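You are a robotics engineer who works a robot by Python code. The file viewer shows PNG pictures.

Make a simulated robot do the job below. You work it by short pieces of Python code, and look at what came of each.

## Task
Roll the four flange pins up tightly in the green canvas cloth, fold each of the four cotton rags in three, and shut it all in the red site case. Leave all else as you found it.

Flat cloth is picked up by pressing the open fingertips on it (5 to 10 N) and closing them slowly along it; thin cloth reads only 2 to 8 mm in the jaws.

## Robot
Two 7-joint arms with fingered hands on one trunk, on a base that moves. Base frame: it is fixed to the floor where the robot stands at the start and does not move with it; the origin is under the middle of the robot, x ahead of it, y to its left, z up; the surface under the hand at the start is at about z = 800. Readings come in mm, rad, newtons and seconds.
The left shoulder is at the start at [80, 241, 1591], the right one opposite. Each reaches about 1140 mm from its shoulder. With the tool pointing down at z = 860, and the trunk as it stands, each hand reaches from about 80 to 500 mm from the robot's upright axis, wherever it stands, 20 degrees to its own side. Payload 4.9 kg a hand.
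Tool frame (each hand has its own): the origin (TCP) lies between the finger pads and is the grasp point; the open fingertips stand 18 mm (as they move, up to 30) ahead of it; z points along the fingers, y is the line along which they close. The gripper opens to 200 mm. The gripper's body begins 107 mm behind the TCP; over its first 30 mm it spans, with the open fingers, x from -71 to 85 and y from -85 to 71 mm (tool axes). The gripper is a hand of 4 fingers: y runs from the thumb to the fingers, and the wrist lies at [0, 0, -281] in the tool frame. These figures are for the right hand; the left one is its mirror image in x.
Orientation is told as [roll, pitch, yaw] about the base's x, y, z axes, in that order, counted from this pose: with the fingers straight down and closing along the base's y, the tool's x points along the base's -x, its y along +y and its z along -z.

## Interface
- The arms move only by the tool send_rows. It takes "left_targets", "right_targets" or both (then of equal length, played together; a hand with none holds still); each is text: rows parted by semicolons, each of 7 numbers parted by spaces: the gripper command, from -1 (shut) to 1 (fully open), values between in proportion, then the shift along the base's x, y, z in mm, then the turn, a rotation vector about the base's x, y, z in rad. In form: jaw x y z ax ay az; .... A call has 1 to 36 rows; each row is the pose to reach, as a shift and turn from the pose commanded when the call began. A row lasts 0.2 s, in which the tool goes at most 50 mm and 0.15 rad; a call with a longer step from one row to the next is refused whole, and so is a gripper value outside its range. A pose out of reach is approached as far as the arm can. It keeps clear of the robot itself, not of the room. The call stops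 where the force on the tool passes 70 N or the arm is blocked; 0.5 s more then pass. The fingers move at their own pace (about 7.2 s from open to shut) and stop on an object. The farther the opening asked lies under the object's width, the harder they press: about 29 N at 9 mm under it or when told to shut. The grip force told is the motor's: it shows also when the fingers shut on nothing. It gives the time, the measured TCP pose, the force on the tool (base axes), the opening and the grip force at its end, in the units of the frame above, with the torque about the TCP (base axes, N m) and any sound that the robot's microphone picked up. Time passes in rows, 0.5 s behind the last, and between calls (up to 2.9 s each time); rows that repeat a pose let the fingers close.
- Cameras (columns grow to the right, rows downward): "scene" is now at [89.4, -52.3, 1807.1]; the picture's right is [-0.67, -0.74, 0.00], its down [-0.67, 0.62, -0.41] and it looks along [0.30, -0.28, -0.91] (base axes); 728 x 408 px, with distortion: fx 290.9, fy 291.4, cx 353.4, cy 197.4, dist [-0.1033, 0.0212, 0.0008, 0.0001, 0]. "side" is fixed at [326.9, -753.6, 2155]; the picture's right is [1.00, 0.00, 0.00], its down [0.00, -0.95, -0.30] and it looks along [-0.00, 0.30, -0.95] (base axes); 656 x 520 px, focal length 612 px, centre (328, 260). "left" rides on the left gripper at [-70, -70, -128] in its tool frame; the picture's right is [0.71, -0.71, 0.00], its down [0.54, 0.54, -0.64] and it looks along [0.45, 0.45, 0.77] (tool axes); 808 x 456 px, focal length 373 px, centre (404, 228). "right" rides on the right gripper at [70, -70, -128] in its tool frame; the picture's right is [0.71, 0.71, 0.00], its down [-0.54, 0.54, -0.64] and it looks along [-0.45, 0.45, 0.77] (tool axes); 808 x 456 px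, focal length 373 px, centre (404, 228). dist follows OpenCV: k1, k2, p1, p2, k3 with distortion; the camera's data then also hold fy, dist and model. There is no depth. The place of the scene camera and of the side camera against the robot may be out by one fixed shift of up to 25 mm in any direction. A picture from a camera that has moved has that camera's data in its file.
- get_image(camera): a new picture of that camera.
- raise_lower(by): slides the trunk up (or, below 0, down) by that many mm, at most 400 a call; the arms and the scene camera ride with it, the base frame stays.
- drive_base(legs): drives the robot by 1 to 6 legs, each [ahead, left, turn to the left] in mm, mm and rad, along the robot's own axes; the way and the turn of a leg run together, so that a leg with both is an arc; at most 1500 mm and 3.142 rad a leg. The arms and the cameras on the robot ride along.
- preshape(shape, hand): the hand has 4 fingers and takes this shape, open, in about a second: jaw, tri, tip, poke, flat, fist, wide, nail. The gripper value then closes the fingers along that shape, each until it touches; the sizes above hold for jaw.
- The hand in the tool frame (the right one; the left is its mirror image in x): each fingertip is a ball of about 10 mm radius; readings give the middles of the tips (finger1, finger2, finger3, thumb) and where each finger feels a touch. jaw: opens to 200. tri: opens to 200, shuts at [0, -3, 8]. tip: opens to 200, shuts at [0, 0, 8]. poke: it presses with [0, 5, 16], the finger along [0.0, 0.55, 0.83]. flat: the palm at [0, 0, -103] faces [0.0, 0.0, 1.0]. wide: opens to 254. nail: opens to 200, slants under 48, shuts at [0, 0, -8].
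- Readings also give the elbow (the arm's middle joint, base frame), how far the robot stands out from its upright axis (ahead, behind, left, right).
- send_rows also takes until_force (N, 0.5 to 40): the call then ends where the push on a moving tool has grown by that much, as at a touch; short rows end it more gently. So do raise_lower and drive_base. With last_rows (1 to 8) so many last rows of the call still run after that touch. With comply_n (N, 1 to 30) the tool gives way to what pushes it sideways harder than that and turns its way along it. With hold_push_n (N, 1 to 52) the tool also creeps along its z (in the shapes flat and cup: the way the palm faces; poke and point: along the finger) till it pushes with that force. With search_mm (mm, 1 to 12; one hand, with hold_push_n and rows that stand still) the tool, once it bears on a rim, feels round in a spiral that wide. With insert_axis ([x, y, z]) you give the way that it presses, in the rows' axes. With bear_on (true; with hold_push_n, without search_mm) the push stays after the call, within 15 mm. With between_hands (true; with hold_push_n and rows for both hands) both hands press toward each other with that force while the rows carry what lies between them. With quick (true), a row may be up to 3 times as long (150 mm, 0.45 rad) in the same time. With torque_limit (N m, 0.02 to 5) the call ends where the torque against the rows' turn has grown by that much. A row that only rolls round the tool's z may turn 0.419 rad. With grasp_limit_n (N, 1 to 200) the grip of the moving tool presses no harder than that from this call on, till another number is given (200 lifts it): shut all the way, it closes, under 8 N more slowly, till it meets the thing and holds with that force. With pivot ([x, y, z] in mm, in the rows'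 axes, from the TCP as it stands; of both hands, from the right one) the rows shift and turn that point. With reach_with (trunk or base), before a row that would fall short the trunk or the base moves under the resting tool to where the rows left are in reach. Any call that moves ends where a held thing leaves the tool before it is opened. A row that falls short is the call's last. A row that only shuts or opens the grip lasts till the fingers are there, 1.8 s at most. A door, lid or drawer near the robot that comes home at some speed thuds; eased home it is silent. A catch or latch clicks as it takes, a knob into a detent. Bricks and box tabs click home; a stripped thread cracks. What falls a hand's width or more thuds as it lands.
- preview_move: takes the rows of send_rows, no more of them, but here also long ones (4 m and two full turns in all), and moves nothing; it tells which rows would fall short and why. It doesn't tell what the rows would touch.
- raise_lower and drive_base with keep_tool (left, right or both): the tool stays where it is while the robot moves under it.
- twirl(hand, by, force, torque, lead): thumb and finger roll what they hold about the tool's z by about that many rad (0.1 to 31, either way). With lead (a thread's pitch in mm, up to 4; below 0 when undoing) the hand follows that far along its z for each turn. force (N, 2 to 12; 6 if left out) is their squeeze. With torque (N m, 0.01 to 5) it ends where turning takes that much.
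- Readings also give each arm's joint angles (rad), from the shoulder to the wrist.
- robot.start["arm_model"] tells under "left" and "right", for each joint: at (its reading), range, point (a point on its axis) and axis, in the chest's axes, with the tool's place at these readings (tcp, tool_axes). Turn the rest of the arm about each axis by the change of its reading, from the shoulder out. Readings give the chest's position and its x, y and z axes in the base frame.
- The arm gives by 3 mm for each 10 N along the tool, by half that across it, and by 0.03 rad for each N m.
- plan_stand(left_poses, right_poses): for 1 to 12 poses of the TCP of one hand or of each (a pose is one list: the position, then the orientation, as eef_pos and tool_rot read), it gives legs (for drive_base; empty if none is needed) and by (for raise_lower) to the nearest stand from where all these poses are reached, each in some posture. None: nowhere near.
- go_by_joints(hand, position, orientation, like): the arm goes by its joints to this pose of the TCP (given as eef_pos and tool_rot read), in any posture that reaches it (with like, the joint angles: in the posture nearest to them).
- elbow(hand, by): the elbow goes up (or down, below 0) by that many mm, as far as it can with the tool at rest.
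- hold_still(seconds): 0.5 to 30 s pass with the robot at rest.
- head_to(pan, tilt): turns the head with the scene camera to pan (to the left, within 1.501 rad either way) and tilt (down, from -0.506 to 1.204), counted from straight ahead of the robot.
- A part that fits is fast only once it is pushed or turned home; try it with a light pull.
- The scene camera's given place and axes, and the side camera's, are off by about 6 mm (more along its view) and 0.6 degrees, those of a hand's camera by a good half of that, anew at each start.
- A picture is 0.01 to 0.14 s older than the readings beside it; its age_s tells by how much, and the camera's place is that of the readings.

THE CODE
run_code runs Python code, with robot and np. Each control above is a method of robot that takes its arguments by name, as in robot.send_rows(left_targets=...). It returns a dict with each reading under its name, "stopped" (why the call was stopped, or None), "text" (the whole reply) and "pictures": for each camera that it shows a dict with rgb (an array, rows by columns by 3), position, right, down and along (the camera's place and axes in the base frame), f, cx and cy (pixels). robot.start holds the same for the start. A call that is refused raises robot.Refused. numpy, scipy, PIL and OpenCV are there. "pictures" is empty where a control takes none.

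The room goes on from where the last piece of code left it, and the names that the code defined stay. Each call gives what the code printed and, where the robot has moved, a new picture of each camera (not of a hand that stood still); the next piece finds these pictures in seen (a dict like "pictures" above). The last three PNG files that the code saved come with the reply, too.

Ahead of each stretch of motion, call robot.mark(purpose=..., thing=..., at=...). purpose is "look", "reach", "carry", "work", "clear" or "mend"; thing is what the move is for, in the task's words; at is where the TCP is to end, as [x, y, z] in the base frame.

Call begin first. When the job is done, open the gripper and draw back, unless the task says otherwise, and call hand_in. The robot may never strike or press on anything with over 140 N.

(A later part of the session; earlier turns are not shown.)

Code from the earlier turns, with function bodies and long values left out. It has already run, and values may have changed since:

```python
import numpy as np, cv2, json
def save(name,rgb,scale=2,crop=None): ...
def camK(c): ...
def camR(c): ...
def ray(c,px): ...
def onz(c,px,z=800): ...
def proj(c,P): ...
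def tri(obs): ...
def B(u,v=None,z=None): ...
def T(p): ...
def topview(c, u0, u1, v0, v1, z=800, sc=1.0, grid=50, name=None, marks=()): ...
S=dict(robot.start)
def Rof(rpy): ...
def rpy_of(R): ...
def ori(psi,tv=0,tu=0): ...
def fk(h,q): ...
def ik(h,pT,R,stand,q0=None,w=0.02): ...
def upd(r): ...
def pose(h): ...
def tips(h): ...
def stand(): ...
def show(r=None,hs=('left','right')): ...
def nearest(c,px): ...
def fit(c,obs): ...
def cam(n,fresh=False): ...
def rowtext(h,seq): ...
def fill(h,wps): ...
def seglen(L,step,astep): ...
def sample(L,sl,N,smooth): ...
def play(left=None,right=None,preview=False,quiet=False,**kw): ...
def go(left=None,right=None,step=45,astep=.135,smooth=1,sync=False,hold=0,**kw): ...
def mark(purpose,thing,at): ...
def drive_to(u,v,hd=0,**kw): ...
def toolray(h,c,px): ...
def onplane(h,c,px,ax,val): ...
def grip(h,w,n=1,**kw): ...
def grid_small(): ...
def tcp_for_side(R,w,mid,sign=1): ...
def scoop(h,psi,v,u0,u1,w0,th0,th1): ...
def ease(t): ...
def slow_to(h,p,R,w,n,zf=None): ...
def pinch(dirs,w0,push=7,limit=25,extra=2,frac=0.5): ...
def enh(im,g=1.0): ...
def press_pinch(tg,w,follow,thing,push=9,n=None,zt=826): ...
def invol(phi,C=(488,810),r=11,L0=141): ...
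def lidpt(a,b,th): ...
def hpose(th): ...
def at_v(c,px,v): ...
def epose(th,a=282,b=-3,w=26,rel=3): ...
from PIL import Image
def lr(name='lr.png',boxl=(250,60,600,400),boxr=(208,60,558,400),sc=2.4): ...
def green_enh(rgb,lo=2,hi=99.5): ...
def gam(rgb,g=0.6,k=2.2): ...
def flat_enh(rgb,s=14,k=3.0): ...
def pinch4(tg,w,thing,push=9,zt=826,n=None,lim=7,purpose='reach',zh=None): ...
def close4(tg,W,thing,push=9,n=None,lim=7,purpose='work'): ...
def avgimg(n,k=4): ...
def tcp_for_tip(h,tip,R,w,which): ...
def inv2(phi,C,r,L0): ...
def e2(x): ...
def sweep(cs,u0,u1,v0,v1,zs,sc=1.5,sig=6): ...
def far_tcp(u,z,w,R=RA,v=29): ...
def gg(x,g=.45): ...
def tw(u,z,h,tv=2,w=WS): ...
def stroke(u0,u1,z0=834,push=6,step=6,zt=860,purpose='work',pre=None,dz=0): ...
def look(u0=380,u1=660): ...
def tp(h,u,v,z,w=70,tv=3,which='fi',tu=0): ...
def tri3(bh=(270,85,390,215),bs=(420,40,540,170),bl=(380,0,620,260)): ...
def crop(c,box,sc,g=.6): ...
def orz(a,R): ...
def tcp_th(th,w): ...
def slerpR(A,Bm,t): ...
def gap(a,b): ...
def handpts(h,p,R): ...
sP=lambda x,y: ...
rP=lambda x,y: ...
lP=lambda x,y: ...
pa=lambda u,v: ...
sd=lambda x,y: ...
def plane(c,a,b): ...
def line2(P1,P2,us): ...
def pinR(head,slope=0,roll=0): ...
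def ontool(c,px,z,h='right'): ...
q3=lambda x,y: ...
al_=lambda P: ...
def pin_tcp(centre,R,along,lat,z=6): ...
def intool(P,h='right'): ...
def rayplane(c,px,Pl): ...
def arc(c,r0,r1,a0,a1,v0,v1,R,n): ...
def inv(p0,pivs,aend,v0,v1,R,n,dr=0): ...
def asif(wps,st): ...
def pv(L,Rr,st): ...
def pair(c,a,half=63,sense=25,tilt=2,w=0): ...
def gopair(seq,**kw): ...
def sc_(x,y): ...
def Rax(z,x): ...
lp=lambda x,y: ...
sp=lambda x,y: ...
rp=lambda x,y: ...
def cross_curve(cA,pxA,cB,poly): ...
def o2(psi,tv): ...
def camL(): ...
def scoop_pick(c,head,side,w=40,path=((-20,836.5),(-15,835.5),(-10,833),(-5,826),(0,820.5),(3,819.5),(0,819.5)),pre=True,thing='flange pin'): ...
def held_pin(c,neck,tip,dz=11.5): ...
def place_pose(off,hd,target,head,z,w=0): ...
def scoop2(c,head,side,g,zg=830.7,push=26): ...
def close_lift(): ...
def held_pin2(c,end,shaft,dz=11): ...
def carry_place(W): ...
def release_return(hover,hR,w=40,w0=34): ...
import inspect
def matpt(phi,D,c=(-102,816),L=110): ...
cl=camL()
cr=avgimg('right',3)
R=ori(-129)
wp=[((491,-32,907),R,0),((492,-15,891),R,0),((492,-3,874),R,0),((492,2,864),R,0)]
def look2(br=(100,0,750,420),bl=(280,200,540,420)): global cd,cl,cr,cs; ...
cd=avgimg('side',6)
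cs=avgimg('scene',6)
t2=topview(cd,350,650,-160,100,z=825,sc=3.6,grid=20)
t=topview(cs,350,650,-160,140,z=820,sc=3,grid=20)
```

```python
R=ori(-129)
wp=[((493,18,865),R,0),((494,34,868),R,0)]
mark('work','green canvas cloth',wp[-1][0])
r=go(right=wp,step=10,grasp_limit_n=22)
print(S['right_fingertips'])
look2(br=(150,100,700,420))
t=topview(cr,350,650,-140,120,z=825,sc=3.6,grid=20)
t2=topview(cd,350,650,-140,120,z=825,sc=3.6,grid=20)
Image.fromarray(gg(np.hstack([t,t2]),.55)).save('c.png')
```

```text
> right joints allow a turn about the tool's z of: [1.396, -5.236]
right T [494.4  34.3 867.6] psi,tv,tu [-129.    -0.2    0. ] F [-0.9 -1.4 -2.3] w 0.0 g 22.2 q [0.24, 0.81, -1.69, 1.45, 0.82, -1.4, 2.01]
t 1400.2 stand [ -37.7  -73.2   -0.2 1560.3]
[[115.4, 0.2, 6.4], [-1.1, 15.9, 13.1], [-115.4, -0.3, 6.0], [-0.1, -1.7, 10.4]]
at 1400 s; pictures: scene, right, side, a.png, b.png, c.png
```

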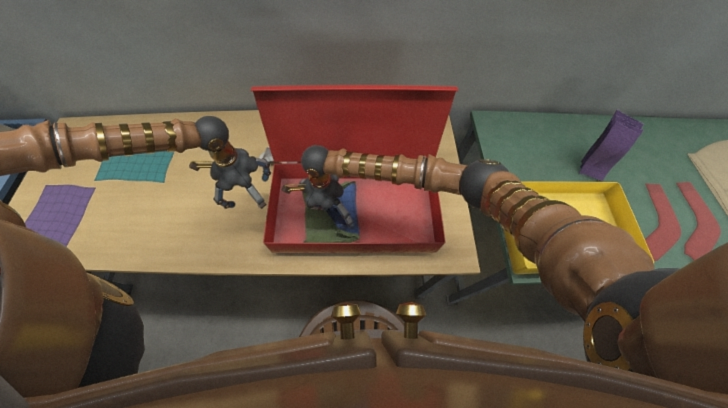

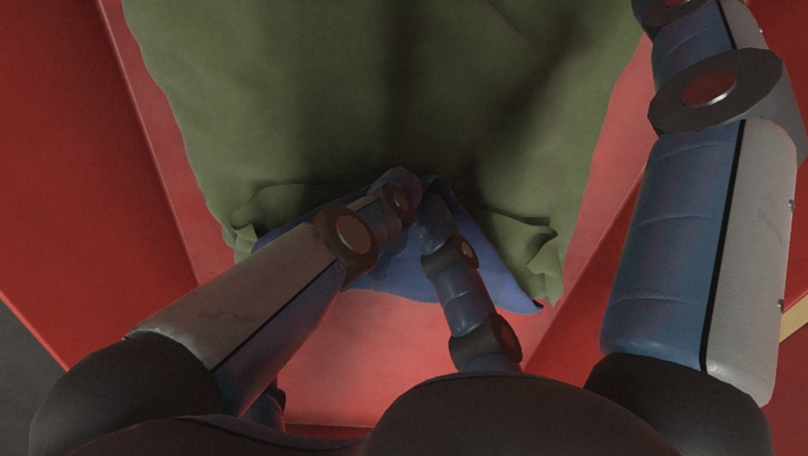

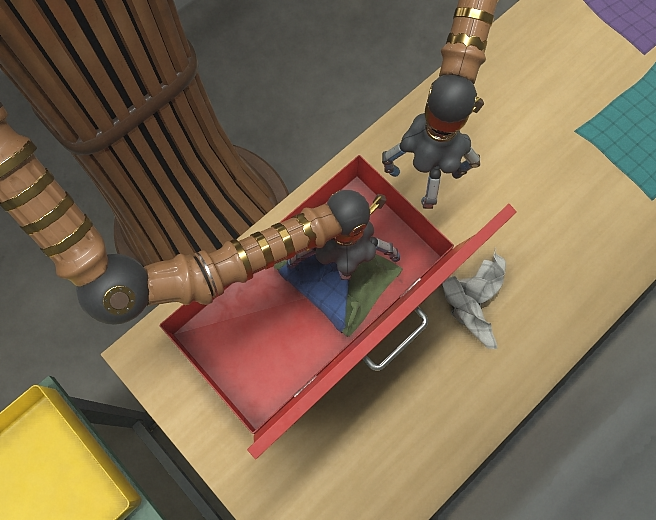

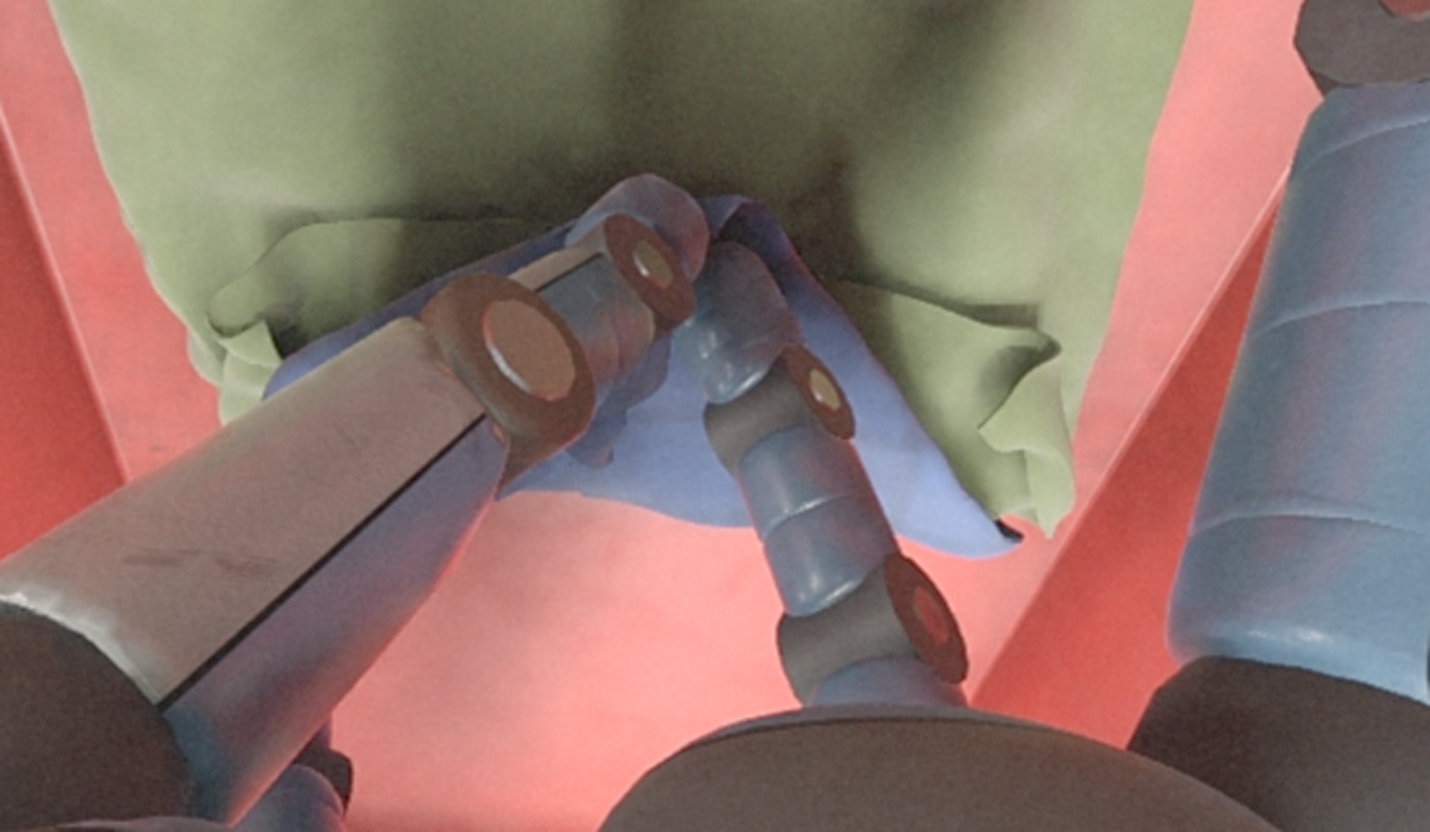

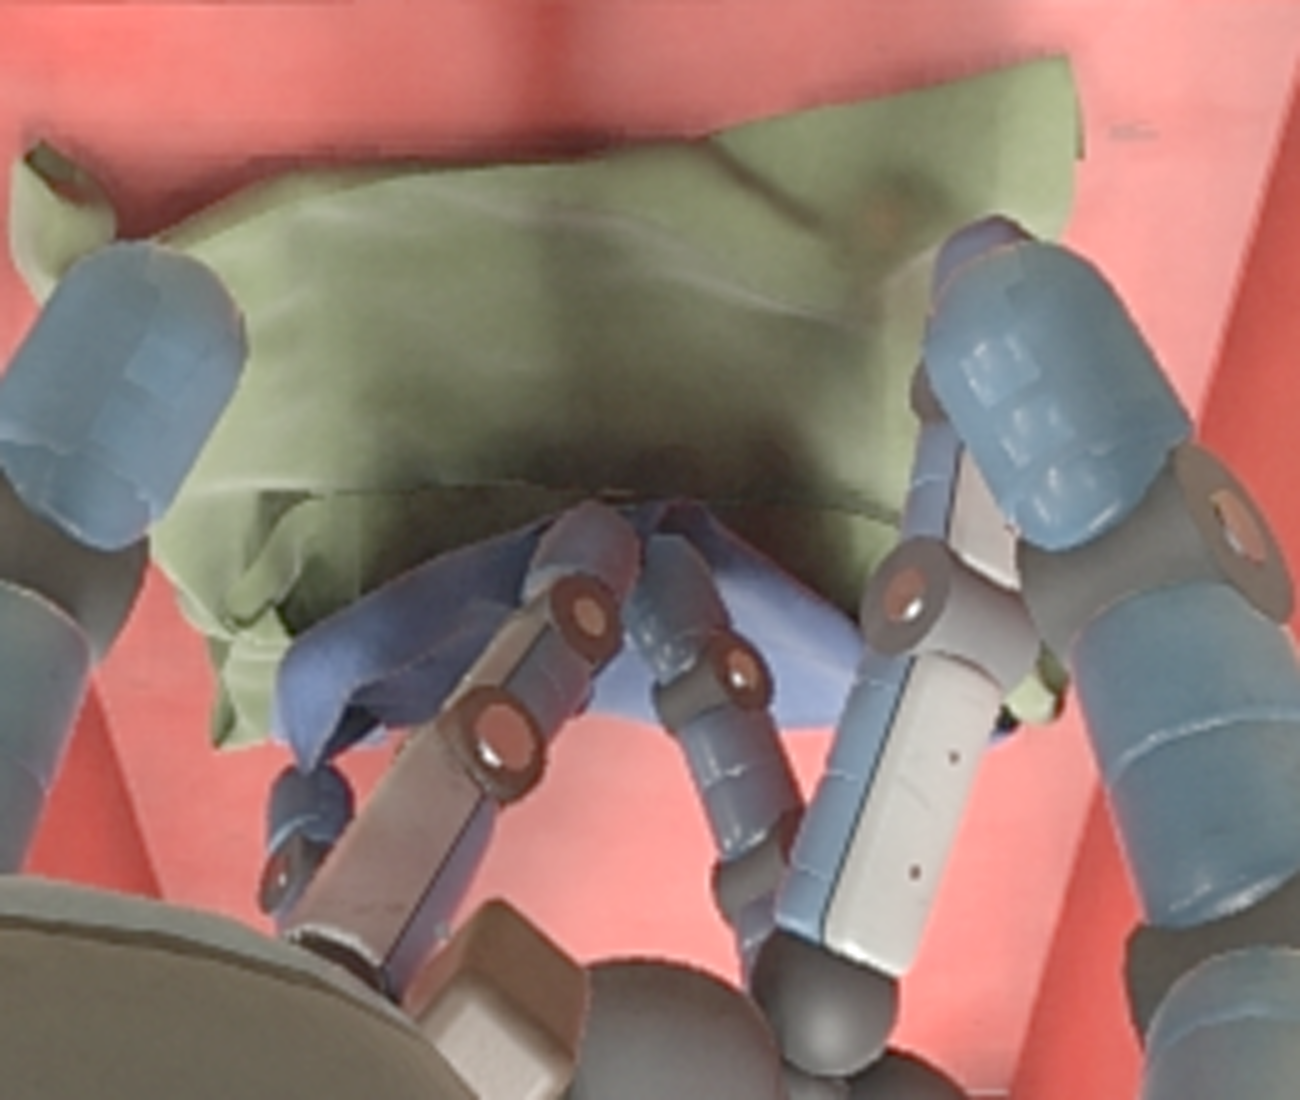

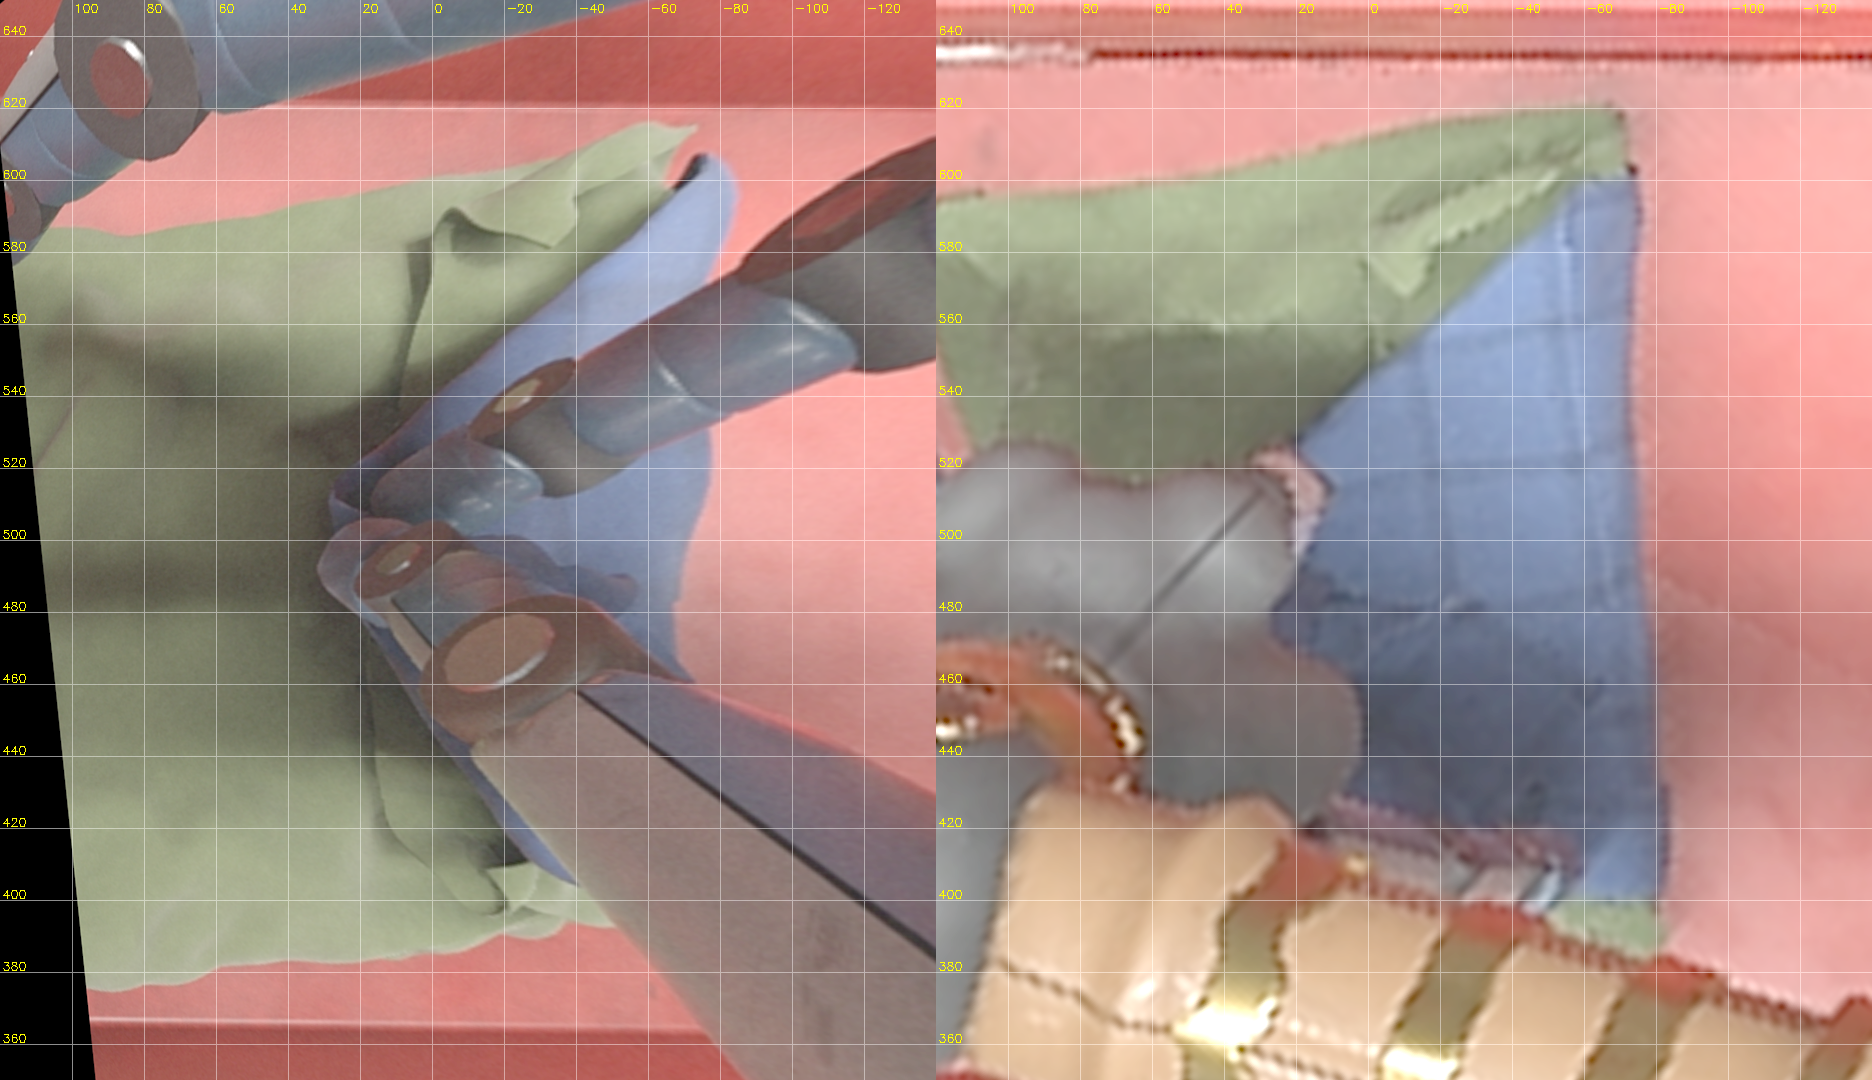

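```python
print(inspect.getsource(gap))
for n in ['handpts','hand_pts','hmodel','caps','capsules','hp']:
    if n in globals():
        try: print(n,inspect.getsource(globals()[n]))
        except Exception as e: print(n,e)
cl=camL();
t=topview(cl,340,650,-60,200,z=810,sc=3.4,grid=20)
cs=avgimg('scene',6)
t2=topview(cs,340,650,-100,160,z=812,sc=3.4,grid=20)
Image.fromarray(gg(np.hstack([t,t2]),.55)).save('a.png')
```

```text
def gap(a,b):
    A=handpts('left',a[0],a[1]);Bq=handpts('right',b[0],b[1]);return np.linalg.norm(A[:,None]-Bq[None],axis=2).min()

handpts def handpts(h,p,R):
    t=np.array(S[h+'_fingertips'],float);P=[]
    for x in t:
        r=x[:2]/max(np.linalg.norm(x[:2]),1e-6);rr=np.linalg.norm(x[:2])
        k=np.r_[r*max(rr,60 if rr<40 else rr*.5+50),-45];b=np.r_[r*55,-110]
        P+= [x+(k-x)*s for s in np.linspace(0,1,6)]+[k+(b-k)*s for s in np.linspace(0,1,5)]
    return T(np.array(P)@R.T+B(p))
at 1400 s; pictures: a.png
```

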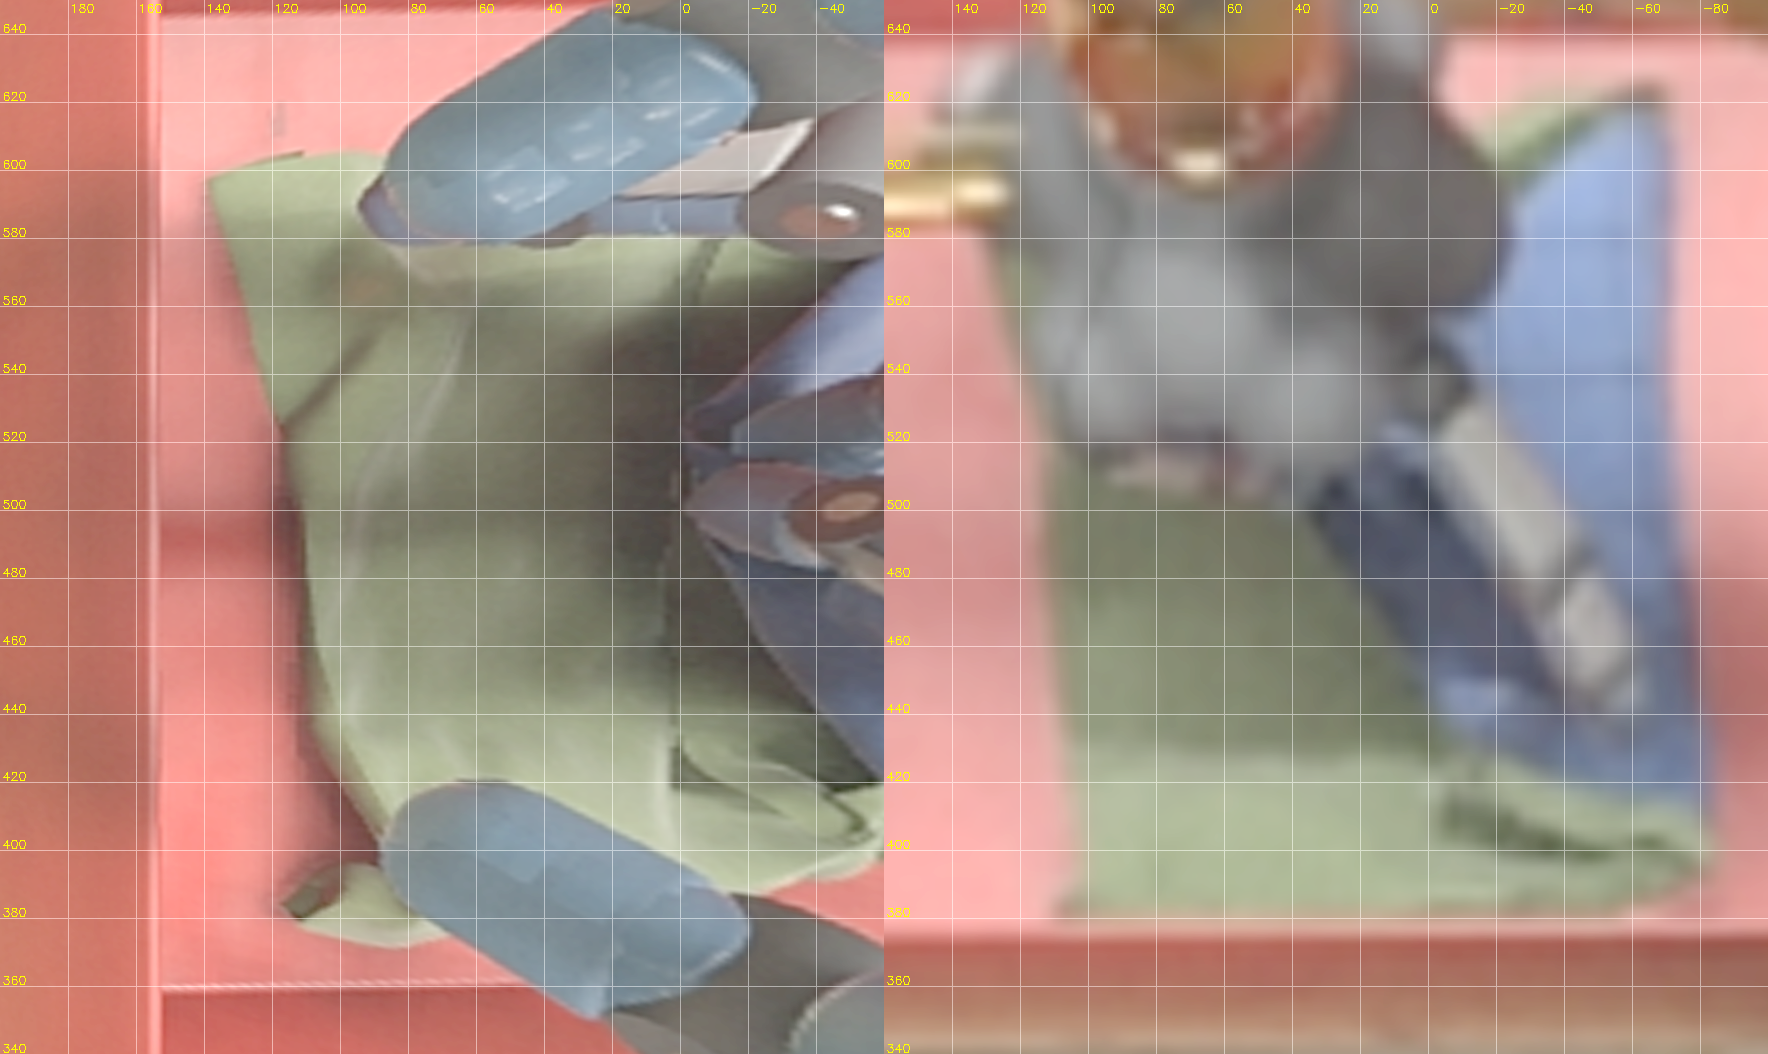

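```python
def matp(beta,L,c=(-61,822),u=494):
    b=np.radians(beta);l=L-17*(np.pi/2-b)
    return np.array([u,c[0]-17*np.sin(b)+l*np.cos(b)+3,c[1]+17*np.cos(b)+l*np.sin(b)+12])
cl0=camL();cd0=avgimg('side',6);cs0=avgimg('scene',6)
wp=[(matp(b,L),ori(-129,0,t),0) for b,L,t in [(24,121,2),(36,123,5),(48,125,8),(60,127,11),(70,129,14)]]
print(np.round([w[0] for w in wp]))
mark('work','green canvas cloth',wp[-1][0])
r=go(right=wp,step=18)
print(S['right_fingertips'])
look2(br=(150,30,700,350))
t=topview(cr,350,650,-140,120,z=812,sc=3.6,grid=20)
t2=topview(cd,350,650,-140,120,z=825,sc=3.6,grid=20)
Image.fromarray(gg(np.hstack([t,t2]),.55)).save('c.png')
```

```text
[[494.  28. 891.]
 [494.  19. 911.]
 [494.   5. 929.]
 [494. -14. 945.]
 [494. -32. 955.]]
  > right joints allow a turn about the tool's z of: [1.571, -5.585]
right T [493.7 -31.5 955.4] psi,tv,tu [-128.9   -0.2   14. ] F [-0.1 -0.1 -1.6] w 0.0 g 22.3 q [0.66, 0.83, -1.78, 1.81, 0.88, -1.36, 1.9]
t 1402.6 stand [ -37.7  -73.2   -0.2 1560.1]
[[115.4, 0.2, 6.4], [-1.1, 15.9, 13.1], [-115.4, -0.3, 6.0], [-0.1, -1.7, 10.4]]
at 1403 s; pictures: scene, right, side, a.png, b.png, c.png
```

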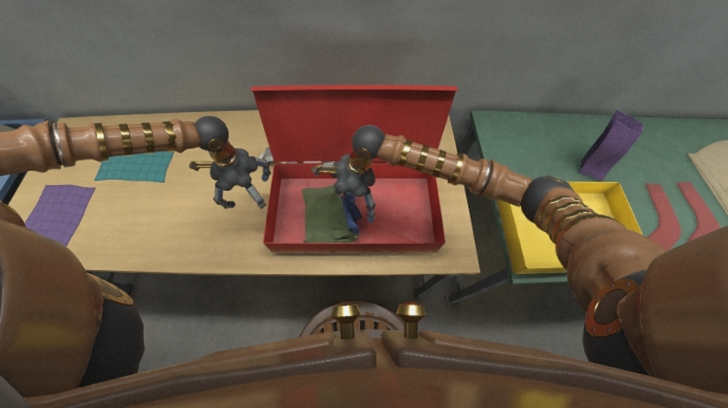

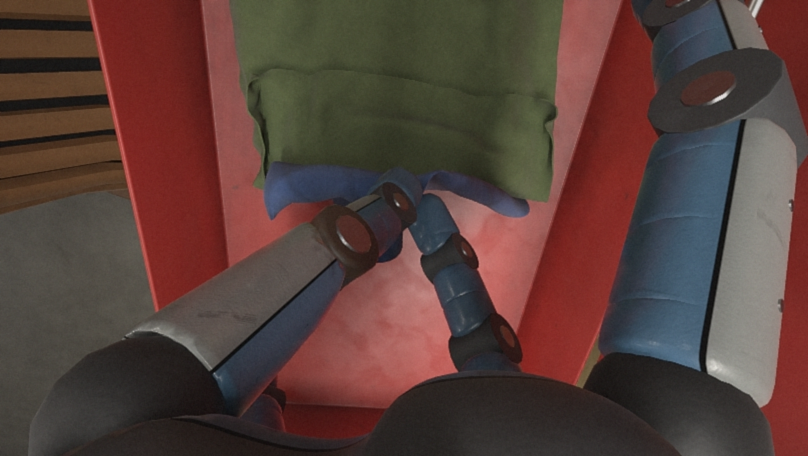

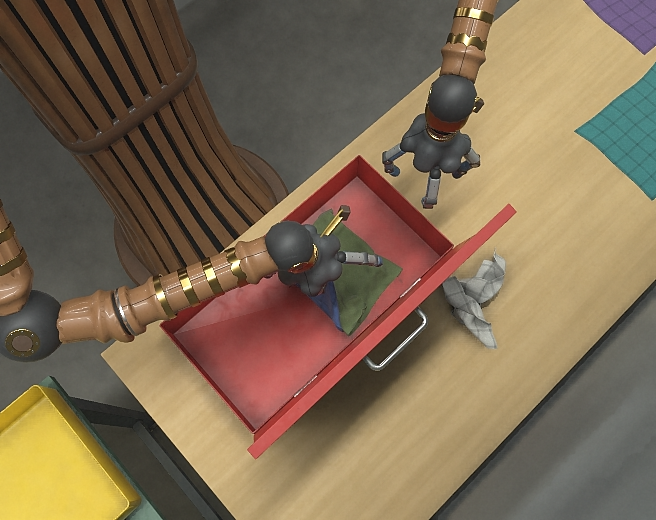

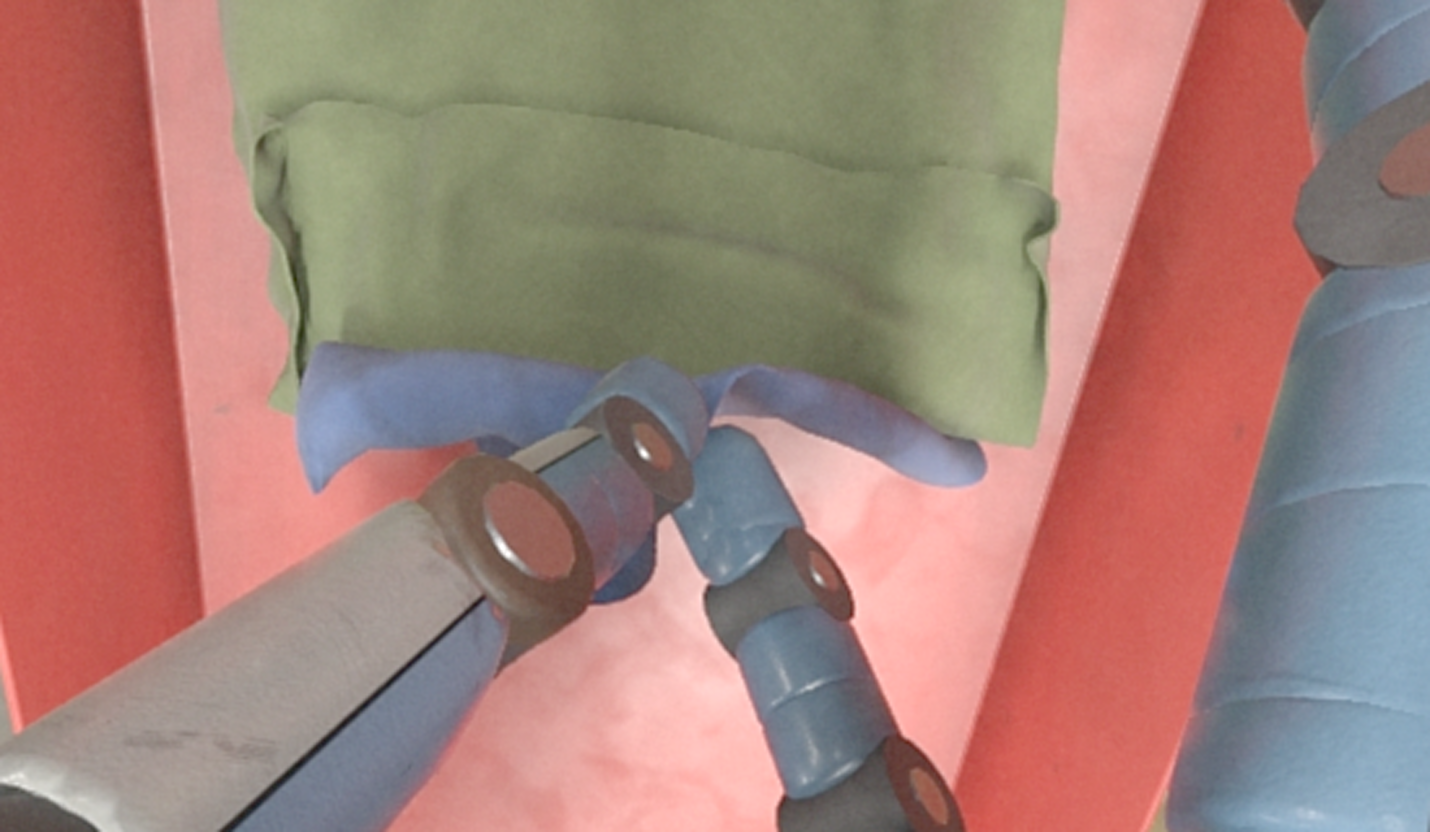

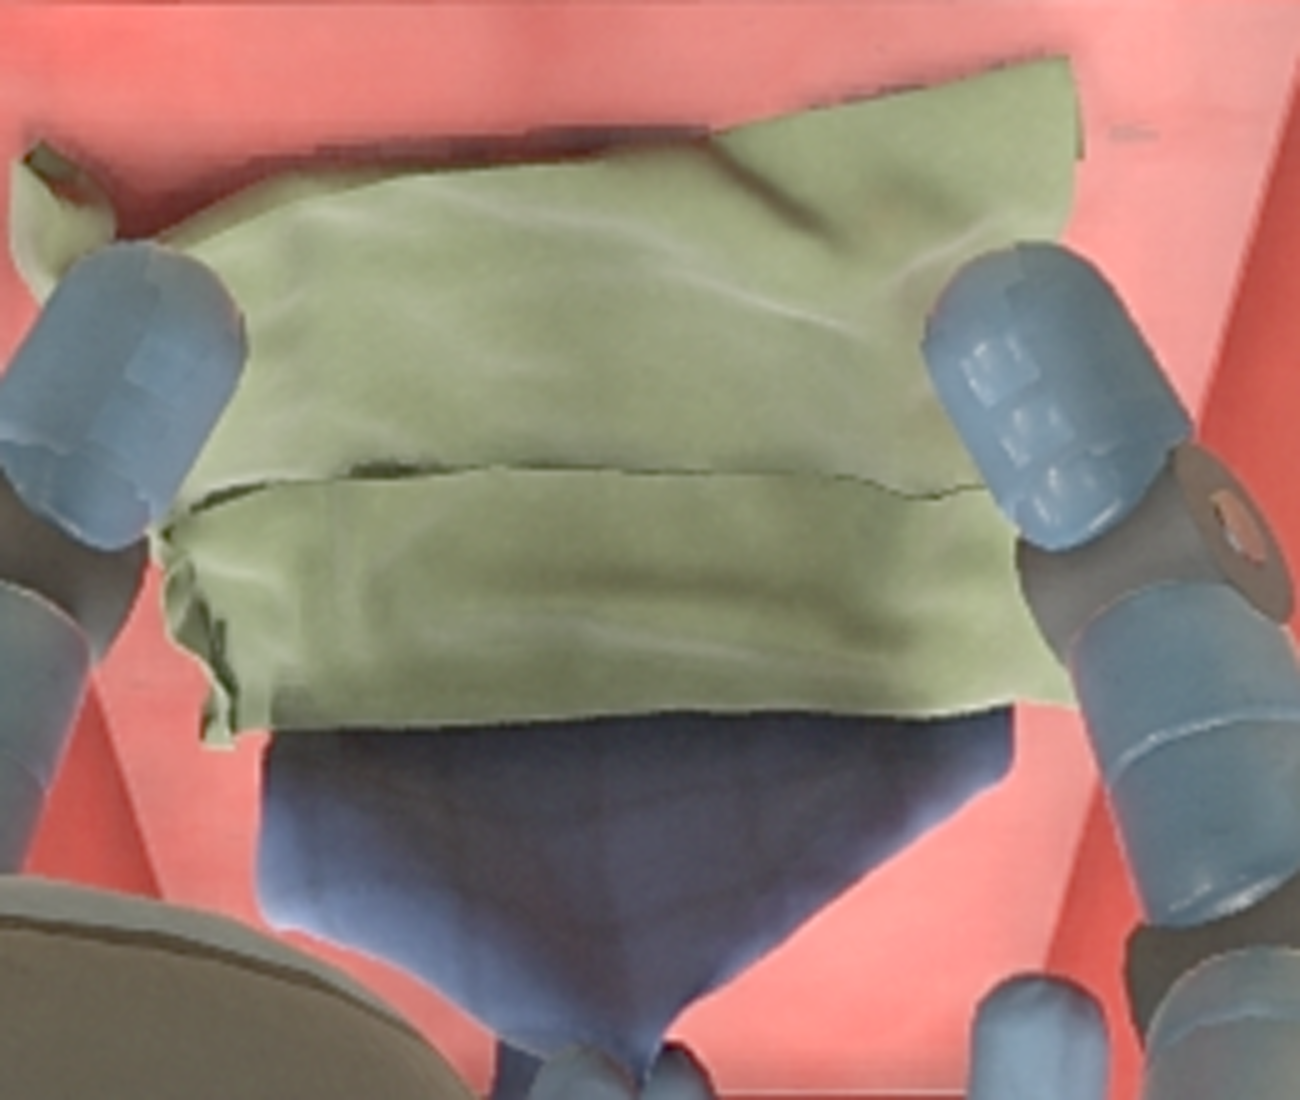

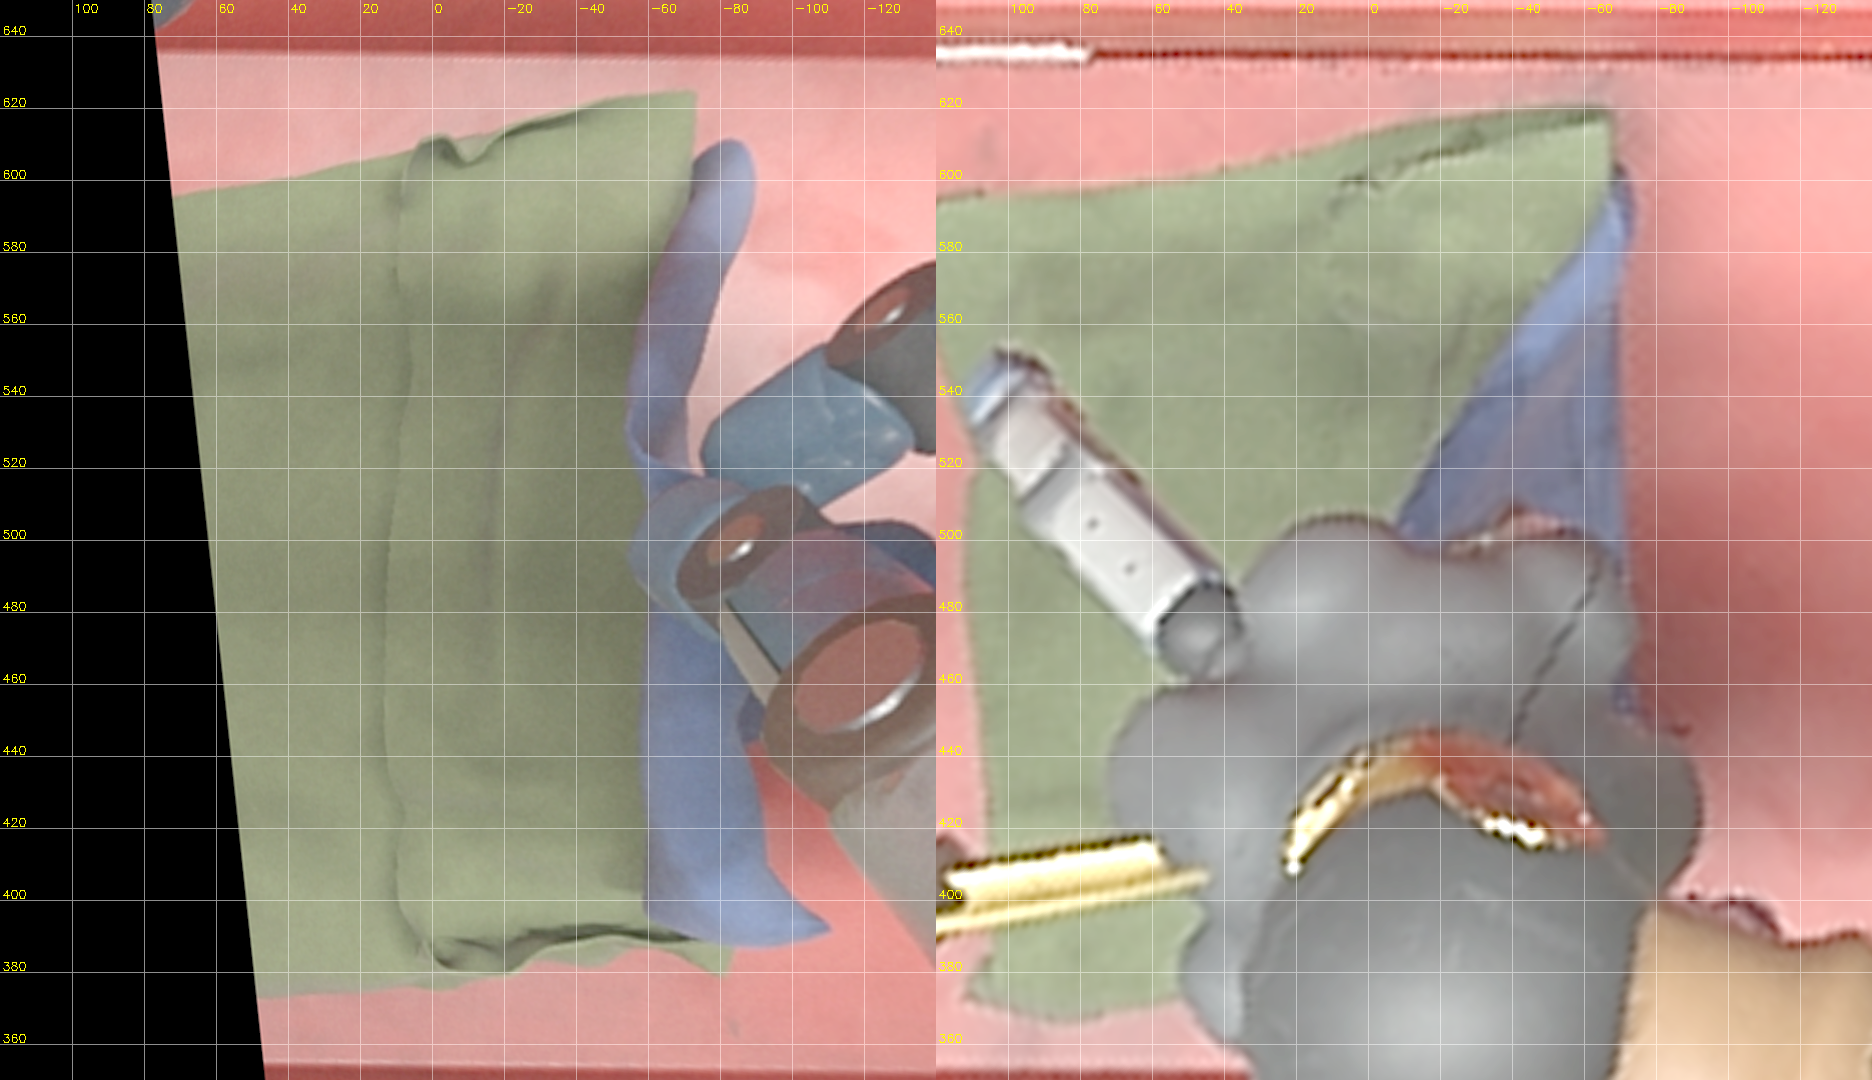

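```python
RA=ori(-160,0,32)
rw=[(matp(78,129),ori(-143,0,22),0),(matp(88,129),RA,0)]
lw=[((497,200,985),ori(-225),135),((498,115,960),ori(-225),135),((499,92,880),ori(-225),135),((499,88,845),ori(-225),135)]
print(np.round([w[0] for w in rw]))
go(left=lw,right=rw,preview=True)
for L_,R_ in [((499,69,828),matp(88,129)),((499,69,828),np.array([494,-40,992.])),((498,115,960),matp(80,129)),((499,92,880),matp(88,129))]:
    print(gap((np.array(L_,float),ori(-225)),(R_,RA)))
print(S['left_fingertips'])
```

```text
[[494. -49. 960.]
 [494. -71. 963.]]
every row is in reach
left fingertips at the last pose, as now bent (base frame): [[407.0, -240.0, 838.0], [341.0, -302.0, 837.0], [403.0, -369.0, 838.0], [470.0, -306.0, 838.0]]
right fingertips at the last pose, as now bent (base frame): [[388.0, -463.0, 978.0], [285.0, -416.0, 944.0], [190.0, -350.0, 937.0], [291.0, -404.0, 955.0]]
99.42957504437663
84.71282186169607
90.74061939050426
95.3789246795954
[[-63.6, -0.4, 8.4], [0.4, 63.4, 7.8], [64.9, 0.5, 7.7], [0.5, -65.3, 8.2]]
at 1403 s; pictures: scene, side
```

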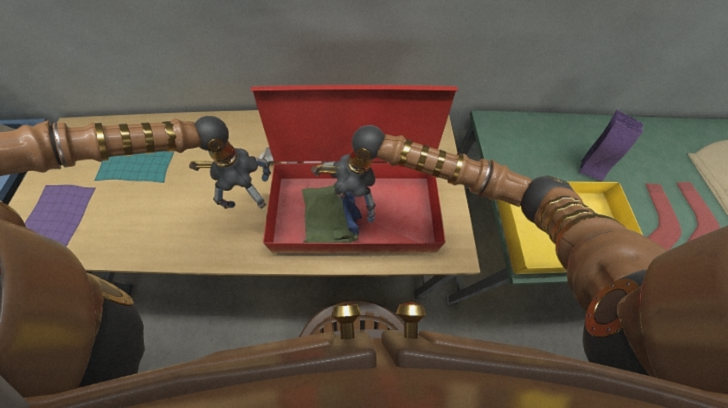

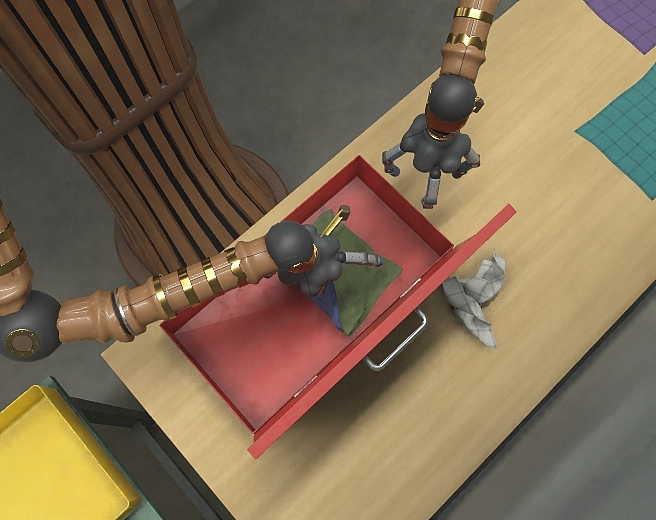

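```python
rw=[(matp(78,129.5),ori(-143,0,22),0),(matp(88,130),RA,0)]
lw=[((497,200,985),ori(-225),135),((498,118,962),ori(-225),135),((499,94,885),ori(-225),135),((499,90,842),ori(-225),135)]
mark('reach','green canvas cloth',lw[-1][0])
r=go(left=lw,right=[rw[0],rw[1],rw[1],rw[1]],sync=True,step=40)
print(tips('left'))
cr=avgimg('right',2);cl=camL()
Image.fromarray(crop(cr,(150,0,700,320),3)).save('a.png')
Image.fromarray(crop(cl,(200,130,620,400),4)).save('b.png')
```

```text
> left joints allow a turn about the tool's z of: [2.094, -5.061]
  > right joints allow a turn about the tool's z of: [1.222, -6.283]
left T [498.2  89.  842.8] psi,tv,tu [135.1  -0.1   0.1] F [-1.2  0.7  0.5] w 134.0 g 0.1 q [0.73, 1.14, -2.22, 1.69, 0.98, -1.05, -1.09]
right T [494.3 -71.4 963.6] psi,tv,tu [-159.9    0.3   32.2] F [-0.6  0.8 -0.8] w 0.0 g 22.0 q [1.05, 0.65, -1.8, 1.86, 1.0, -1.24, 2.04]
t 1405.2 stand [ -37.7  -73.2   -0.2 1560.4]
[[443.3 143.3 835.2]
 [443.5  34.9 834.4]
 [551.4  35.9 835.1]
 [552.2 144.  835. ]]
at 1405 s; pictures: scene, right, left, side, a.png, b.png
```

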